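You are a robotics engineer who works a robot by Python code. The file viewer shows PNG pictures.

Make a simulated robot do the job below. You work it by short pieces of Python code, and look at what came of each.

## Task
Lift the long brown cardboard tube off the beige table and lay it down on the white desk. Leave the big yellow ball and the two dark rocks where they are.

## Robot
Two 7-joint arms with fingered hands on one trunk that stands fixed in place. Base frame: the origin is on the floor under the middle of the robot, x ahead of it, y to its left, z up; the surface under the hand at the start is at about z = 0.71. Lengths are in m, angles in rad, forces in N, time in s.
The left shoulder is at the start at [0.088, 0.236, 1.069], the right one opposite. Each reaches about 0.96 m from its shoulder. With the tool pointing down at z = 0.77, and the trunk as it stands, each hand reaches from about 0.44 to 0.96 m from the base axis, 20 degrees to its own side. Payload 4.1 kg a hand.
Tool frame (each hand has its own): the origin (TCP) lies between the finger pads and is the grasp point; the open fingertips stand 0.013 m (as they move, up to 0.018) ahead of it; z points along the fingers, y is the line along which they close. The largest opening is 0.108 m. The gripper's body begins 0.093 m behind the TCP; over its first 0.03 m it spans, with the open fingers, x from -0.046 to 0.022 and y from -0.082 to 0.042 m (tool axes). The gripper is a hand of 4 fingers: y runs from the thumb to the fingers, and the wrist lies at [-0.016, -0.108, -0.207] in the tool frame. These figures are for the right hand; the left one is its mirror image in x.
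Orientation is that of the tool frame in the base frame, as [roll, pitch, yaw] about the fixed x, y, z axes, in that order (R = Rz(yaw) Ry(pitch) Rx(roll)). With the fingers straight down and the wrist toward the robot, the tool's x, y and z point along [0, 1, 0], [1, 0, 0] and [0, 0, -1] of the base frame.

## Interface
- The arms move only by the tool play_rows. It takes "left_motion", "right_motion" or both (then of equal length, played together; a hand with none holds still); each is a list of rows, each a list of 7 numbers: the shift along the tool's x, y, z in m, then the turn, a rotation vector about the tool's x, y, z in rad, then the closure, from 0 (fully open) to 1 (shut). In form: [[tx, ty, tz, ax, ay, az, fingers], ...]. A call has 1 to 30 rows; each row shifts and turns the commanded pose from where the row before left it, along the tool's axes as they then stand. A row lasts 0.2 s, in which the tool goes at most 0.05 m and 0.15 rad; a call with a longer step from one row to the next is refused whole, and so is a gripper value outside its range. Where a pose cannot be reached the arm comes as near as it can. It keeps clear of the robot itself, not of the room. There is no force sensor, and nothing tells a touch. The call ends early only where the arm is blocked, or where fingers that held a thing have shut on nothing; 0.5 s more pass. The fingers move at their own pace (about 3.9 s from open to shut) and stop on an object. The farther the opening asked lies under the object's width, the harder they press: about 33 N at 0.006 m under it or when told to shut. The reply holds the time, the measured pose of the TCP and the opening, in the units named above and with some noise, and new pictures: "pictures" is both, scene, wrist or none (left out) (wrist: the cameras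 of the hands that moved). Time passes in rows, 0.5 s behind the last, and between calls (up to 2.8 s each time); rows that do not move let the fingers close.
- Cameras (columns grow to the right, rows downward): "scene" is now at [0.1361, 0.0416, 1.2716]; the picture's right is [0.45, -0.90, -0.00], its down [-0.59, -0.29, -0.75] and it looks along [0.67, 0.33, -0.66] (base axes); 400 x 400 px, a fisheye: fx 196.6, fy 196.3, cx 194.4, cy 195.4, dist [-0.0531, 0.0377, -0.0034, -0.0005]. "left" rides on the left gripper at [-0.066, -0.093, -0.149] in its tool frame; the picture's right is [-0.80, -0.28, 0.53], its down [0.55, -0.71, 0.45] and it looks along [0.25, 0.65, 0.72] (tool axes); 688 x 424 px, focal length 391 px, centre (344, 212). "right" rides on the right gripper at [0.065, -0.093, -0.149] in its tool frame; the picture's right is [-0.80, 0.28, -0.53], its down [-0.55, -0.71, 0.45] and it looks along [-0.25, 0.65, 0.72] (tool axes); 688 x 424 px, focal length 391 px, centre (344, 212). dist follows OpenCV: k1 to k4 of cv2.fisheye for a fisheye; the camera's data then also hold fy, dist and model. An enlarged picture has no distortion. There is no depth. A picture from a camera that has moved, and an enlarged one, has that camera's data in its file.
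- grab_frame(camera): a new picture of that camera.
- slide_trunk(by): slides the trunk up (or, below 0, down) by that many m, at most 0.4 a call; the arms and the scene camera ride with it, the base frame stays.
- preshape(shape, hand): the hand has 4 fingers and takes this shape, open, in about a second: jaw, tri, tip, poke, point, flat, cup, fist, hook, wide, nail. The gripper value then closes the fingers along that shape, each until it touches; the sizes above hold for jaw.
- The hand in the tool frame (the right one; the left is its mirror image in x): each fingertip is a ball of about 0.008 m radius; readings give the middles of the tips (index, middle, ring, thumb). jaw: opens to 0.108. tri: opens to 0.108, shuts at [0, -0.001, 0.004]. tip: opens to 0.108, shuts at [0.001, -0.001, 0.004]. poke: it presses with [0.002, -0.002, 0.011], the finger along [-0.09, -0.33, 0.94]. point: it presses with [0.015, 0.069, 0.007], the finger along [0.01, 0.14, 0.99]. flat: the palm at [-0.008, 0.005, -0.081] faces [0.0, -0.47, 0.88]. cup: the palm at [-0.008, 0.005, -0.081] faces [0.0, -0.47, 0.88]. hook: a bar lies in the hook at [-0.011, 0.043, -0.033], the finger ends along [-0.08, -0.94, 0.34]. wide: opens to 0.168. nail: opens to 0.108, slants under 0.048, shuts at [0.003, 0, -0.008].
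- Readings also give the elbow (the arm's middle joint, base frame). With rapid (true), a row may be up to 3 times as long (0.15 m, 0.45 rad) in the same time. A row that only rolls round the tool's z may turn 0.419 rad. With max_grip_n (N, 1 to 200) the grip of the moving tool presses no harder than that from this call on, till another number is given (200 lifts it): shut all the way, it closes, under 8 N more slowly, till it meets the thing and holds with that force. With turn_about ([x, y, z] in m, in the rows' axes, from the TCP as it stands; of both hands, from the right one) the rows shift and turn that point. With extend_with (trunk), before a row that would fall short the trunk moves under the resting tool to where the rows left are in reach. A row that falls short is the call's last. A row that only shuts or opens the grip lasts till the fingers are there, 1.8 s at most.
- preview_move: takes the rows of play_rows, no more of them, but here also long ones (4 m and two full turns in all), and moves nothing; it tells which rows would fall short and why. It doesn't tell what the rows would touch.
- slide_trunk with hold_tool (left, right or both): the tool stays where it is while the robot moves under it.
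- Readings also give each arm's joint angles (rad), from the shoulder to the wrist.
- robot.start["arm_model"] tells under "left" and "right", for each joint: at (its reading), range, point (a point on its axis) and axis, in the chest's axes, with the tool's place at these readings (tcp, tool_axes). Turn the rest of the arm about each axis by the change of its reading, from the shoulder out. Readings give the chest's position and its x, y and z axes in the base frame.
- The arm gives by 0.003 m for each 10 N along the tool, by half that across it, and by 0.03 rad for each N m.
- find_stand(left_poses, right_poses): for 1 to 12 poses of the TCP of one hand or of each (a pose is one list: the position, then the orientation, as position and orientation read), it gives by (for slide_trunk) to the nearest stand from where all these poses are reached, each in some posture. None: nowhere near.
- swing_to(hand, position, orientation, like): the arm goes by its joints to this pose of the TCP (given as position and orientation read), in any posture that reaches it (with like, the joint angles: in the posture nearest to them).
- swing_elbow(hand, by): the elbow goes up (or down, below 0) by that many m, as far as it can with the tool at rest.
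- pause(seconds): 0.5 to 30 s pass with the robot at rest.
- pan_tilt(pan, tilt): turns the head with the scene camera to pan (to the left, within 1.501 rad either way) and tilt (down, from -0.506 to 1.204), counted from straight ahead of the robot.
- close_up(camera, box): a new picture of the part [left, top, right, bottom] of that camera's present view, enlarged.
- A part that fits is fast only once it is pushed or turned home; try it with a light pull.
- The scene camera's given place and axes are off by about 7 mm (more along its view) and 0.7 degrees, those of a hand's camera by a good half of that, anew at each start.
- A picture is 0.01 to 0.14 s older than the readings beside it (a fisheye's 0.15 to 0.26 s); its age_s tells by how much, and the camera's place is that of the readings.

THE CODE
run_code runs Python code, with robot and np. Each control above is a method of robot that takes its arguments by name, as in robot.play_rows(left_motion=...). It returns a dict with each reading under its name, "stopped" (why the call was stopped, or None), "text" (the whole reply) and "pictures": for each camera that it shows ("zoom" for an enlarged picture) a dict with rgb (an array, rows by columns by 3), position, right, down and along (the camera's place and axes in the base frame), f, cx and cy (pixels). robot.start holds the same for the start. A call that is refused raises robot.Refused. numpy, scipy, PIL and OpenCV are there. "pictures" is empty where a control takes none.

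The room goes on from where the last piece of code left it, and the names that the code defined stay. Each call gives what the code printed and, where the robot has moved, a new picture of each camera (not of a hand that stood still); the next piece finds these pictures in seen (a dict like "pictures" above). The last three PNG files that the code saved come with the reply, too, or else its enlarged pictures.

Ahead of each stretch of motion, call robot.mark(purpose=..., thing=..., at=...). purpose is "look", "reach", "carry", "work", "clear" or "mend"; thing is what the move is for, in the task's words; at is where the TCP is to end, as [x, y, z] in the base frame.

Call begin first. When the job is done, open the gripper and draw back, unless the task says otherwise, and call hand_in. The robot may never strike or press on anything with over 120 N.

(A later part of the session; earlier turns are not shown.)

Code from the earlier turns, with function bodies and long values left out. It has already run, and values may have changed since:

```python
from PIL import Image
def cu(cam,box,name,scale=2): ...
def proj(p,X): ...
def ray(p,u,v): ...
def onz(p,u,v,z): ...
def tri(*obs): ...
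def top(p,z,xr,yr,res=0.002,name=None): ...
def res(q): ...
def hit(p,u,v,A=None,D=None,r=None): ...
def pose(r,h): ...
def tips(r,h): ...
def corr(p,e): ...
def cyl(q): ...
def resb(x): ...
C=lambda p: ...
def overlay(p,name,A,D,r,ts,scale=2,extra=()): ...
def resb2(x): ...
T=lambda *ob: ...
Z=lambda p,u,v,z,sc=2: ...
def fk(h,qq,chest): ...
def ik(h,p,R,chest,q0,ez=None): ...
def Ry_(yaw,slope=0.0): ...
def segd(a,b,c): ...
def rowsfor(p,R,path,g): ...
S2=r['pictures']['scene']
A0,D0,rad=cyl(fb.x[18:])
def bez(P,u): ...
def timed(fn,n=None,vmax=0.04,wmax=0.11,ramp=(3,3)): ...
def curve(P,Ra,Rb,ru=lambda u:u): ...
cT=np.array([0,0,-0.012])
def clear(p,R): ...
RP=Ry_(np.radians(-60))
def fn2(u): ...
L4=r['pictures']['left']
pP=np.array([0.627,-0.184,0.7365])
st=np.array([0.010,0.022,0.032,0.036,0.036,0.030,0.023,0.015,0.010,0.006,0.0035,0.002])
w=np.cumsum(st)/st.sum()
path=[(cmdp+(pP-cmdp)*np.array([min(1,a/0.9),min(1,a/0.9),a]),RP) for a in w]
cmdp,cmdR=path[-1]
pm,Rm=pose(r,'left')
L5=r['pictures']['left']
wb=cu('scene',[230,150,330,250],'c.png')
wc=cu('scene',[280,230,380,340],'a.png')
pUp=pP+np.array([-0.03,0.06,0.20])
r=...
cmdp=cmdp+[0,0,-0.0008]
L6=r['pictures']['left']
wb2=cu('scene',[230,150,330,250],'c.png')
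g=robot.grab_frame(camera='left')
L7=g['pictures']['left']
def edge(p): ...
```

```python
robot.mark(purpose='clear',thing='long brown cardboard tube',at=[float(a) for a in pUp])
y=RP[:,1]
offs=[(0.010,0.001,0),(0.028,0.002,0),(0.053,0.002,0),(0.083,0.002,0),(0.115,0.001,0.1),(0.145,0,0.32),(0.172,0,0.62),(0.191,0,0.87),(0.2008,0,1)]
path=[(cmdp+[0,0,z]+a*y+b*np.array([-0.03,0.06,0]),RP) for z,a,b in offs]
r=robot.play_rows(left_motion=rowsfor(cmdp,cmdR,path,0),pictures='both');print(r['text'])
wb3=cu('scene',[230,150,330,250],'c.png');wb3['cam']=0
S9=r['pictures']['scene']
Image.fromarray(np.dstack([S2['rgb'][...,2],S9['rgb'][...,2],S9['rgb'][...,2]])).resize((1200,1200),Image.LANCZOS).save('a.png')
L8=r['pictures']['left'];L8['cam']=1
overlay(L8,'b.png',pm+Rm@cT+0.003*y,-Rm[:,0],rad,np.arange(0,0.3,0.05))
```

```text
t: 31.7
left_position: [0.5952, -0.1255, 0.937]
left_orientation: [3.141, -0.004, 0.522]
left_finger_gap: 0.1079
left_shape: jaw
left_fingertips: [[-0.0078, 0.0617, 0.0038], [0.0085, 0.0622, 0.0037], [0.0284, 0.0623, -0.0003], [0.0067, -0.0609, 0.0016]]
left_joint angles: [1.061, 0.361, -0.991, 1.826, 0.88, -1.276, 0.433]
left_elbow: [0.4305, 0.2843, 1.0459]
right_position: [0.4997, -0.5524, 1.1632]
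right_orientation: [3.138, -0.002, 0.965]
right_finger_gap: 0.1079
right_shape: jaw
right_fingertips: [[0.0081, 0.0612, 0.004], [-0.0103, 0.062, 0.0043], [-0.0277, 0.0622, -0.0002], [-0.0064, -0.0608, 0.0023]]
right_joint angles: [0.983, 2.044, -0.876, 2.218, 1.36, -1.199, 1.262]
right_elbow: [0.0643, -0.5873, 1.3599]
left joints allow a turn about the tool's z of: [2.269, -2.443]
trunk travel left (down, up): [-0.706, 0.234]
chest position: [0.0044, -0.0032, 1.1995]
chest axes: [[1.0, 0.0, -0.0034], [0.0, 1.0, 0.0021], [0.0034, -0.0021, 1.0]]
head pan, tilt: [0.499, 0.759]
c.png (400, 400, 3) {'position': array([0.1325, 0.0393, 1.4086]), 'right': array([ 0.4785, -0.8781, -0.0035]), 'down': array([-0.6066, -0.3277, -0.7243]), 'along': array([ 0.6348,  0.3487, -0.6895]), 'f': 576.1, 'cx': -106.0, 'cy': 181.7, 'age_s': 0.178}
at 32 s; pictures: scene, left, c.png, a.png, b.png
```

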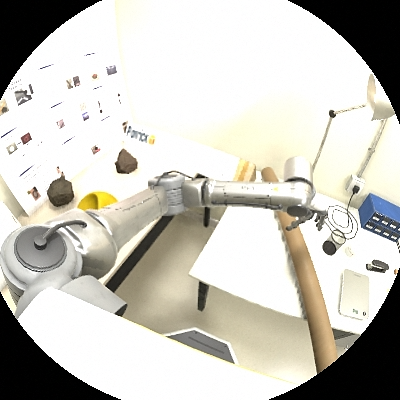

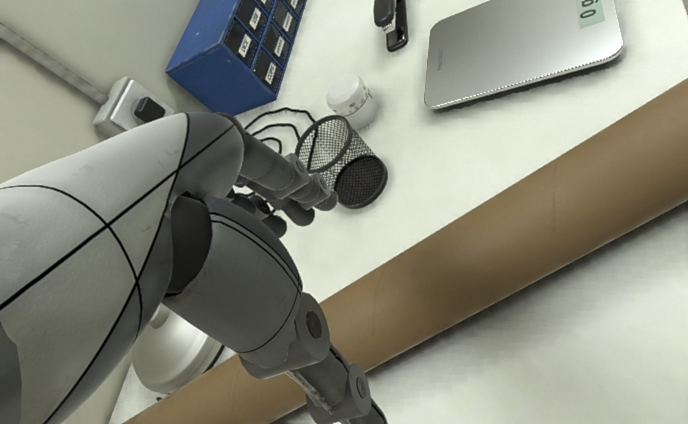

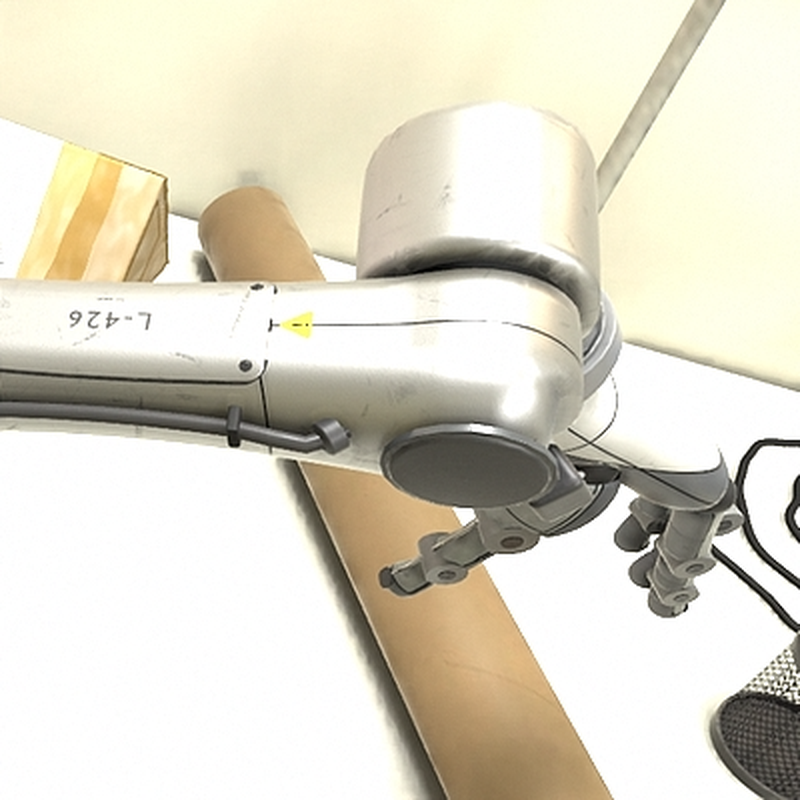

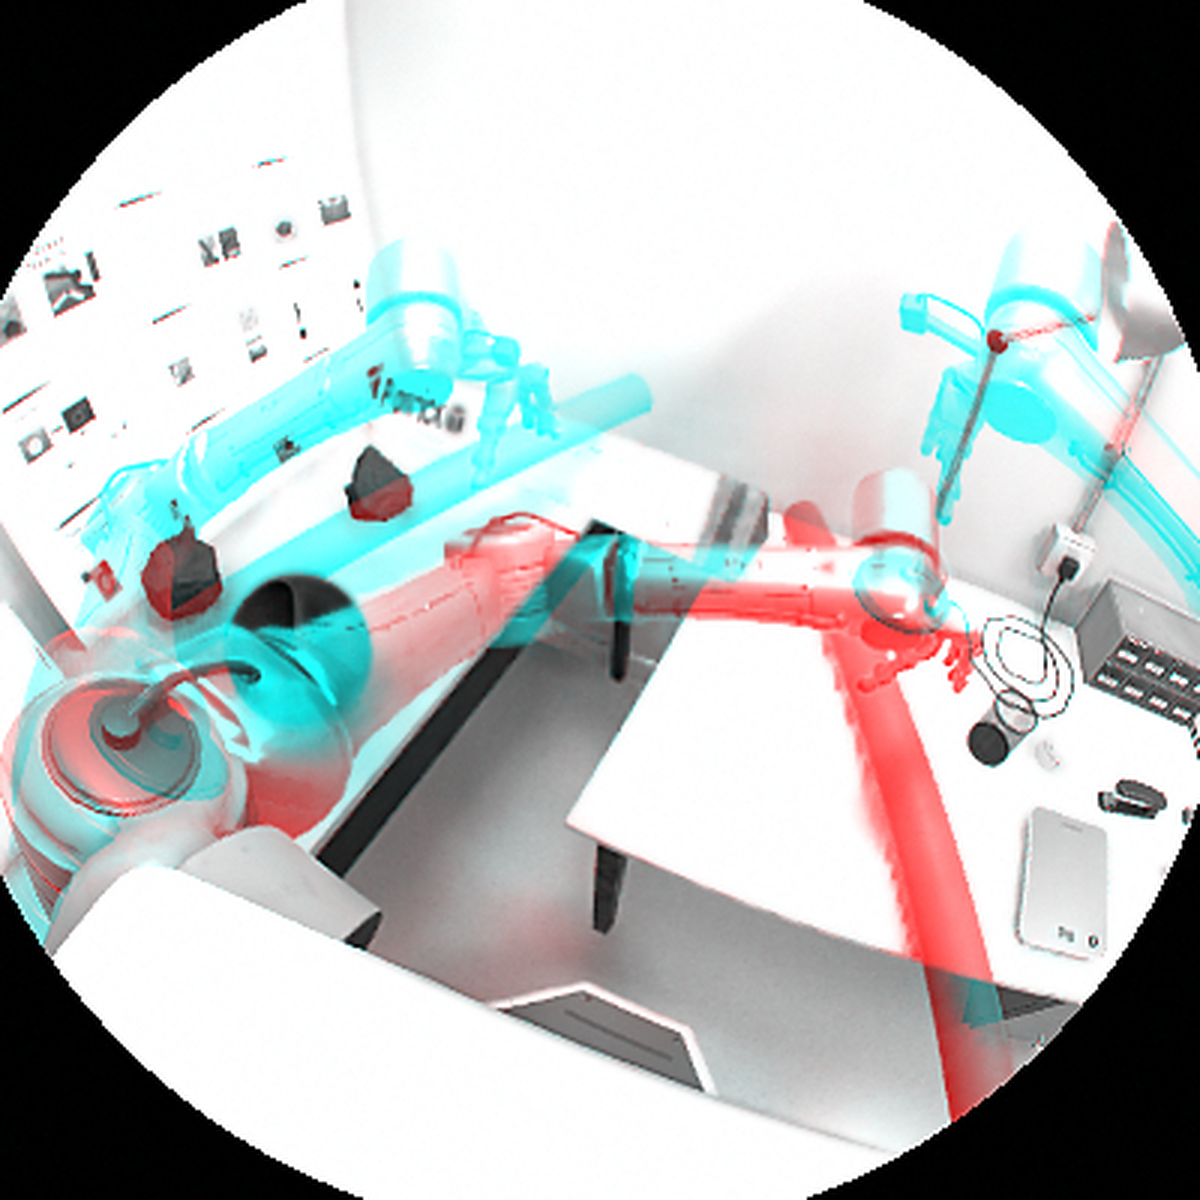

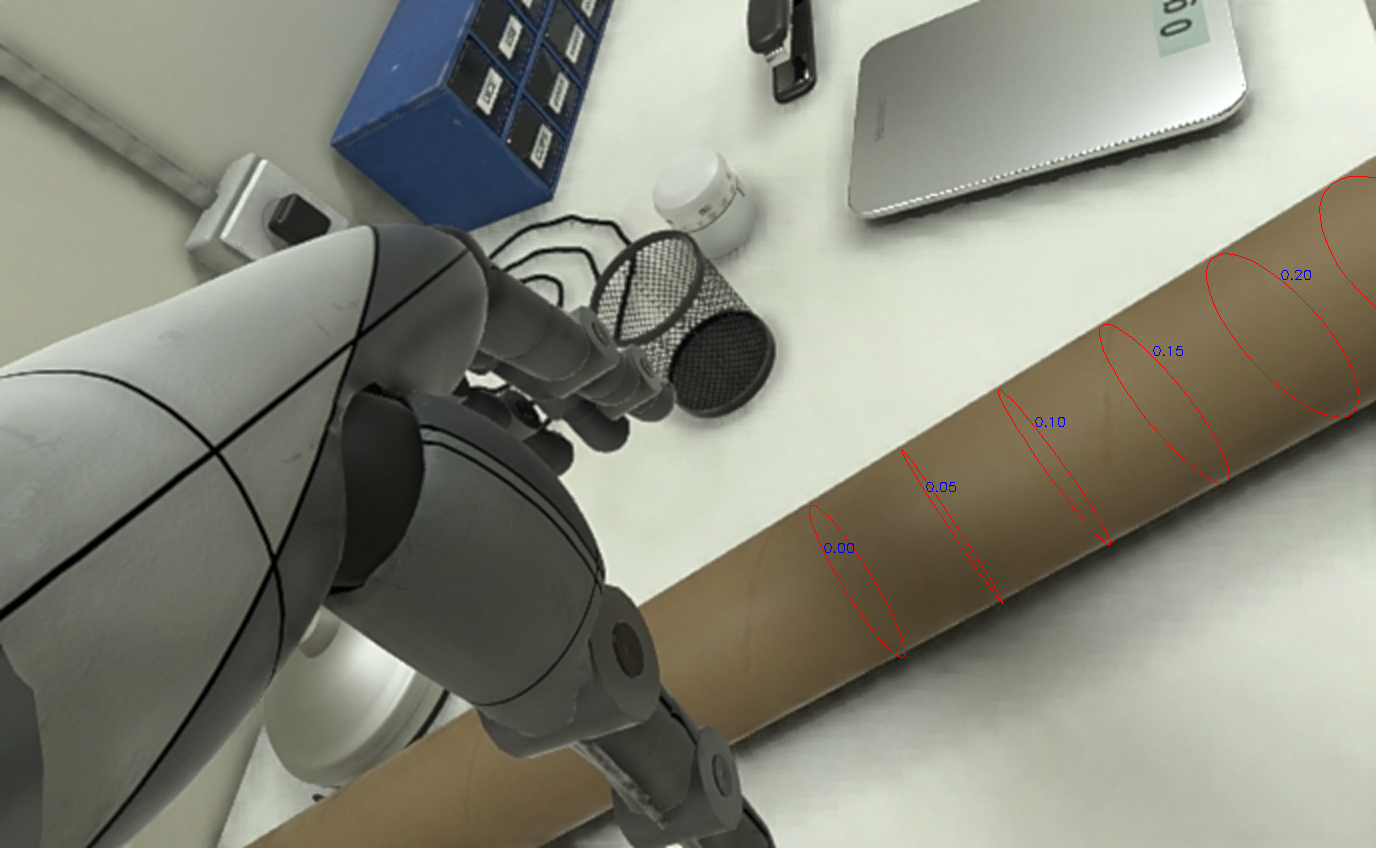

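Request:
hand_in()

```text
Handed in.
```

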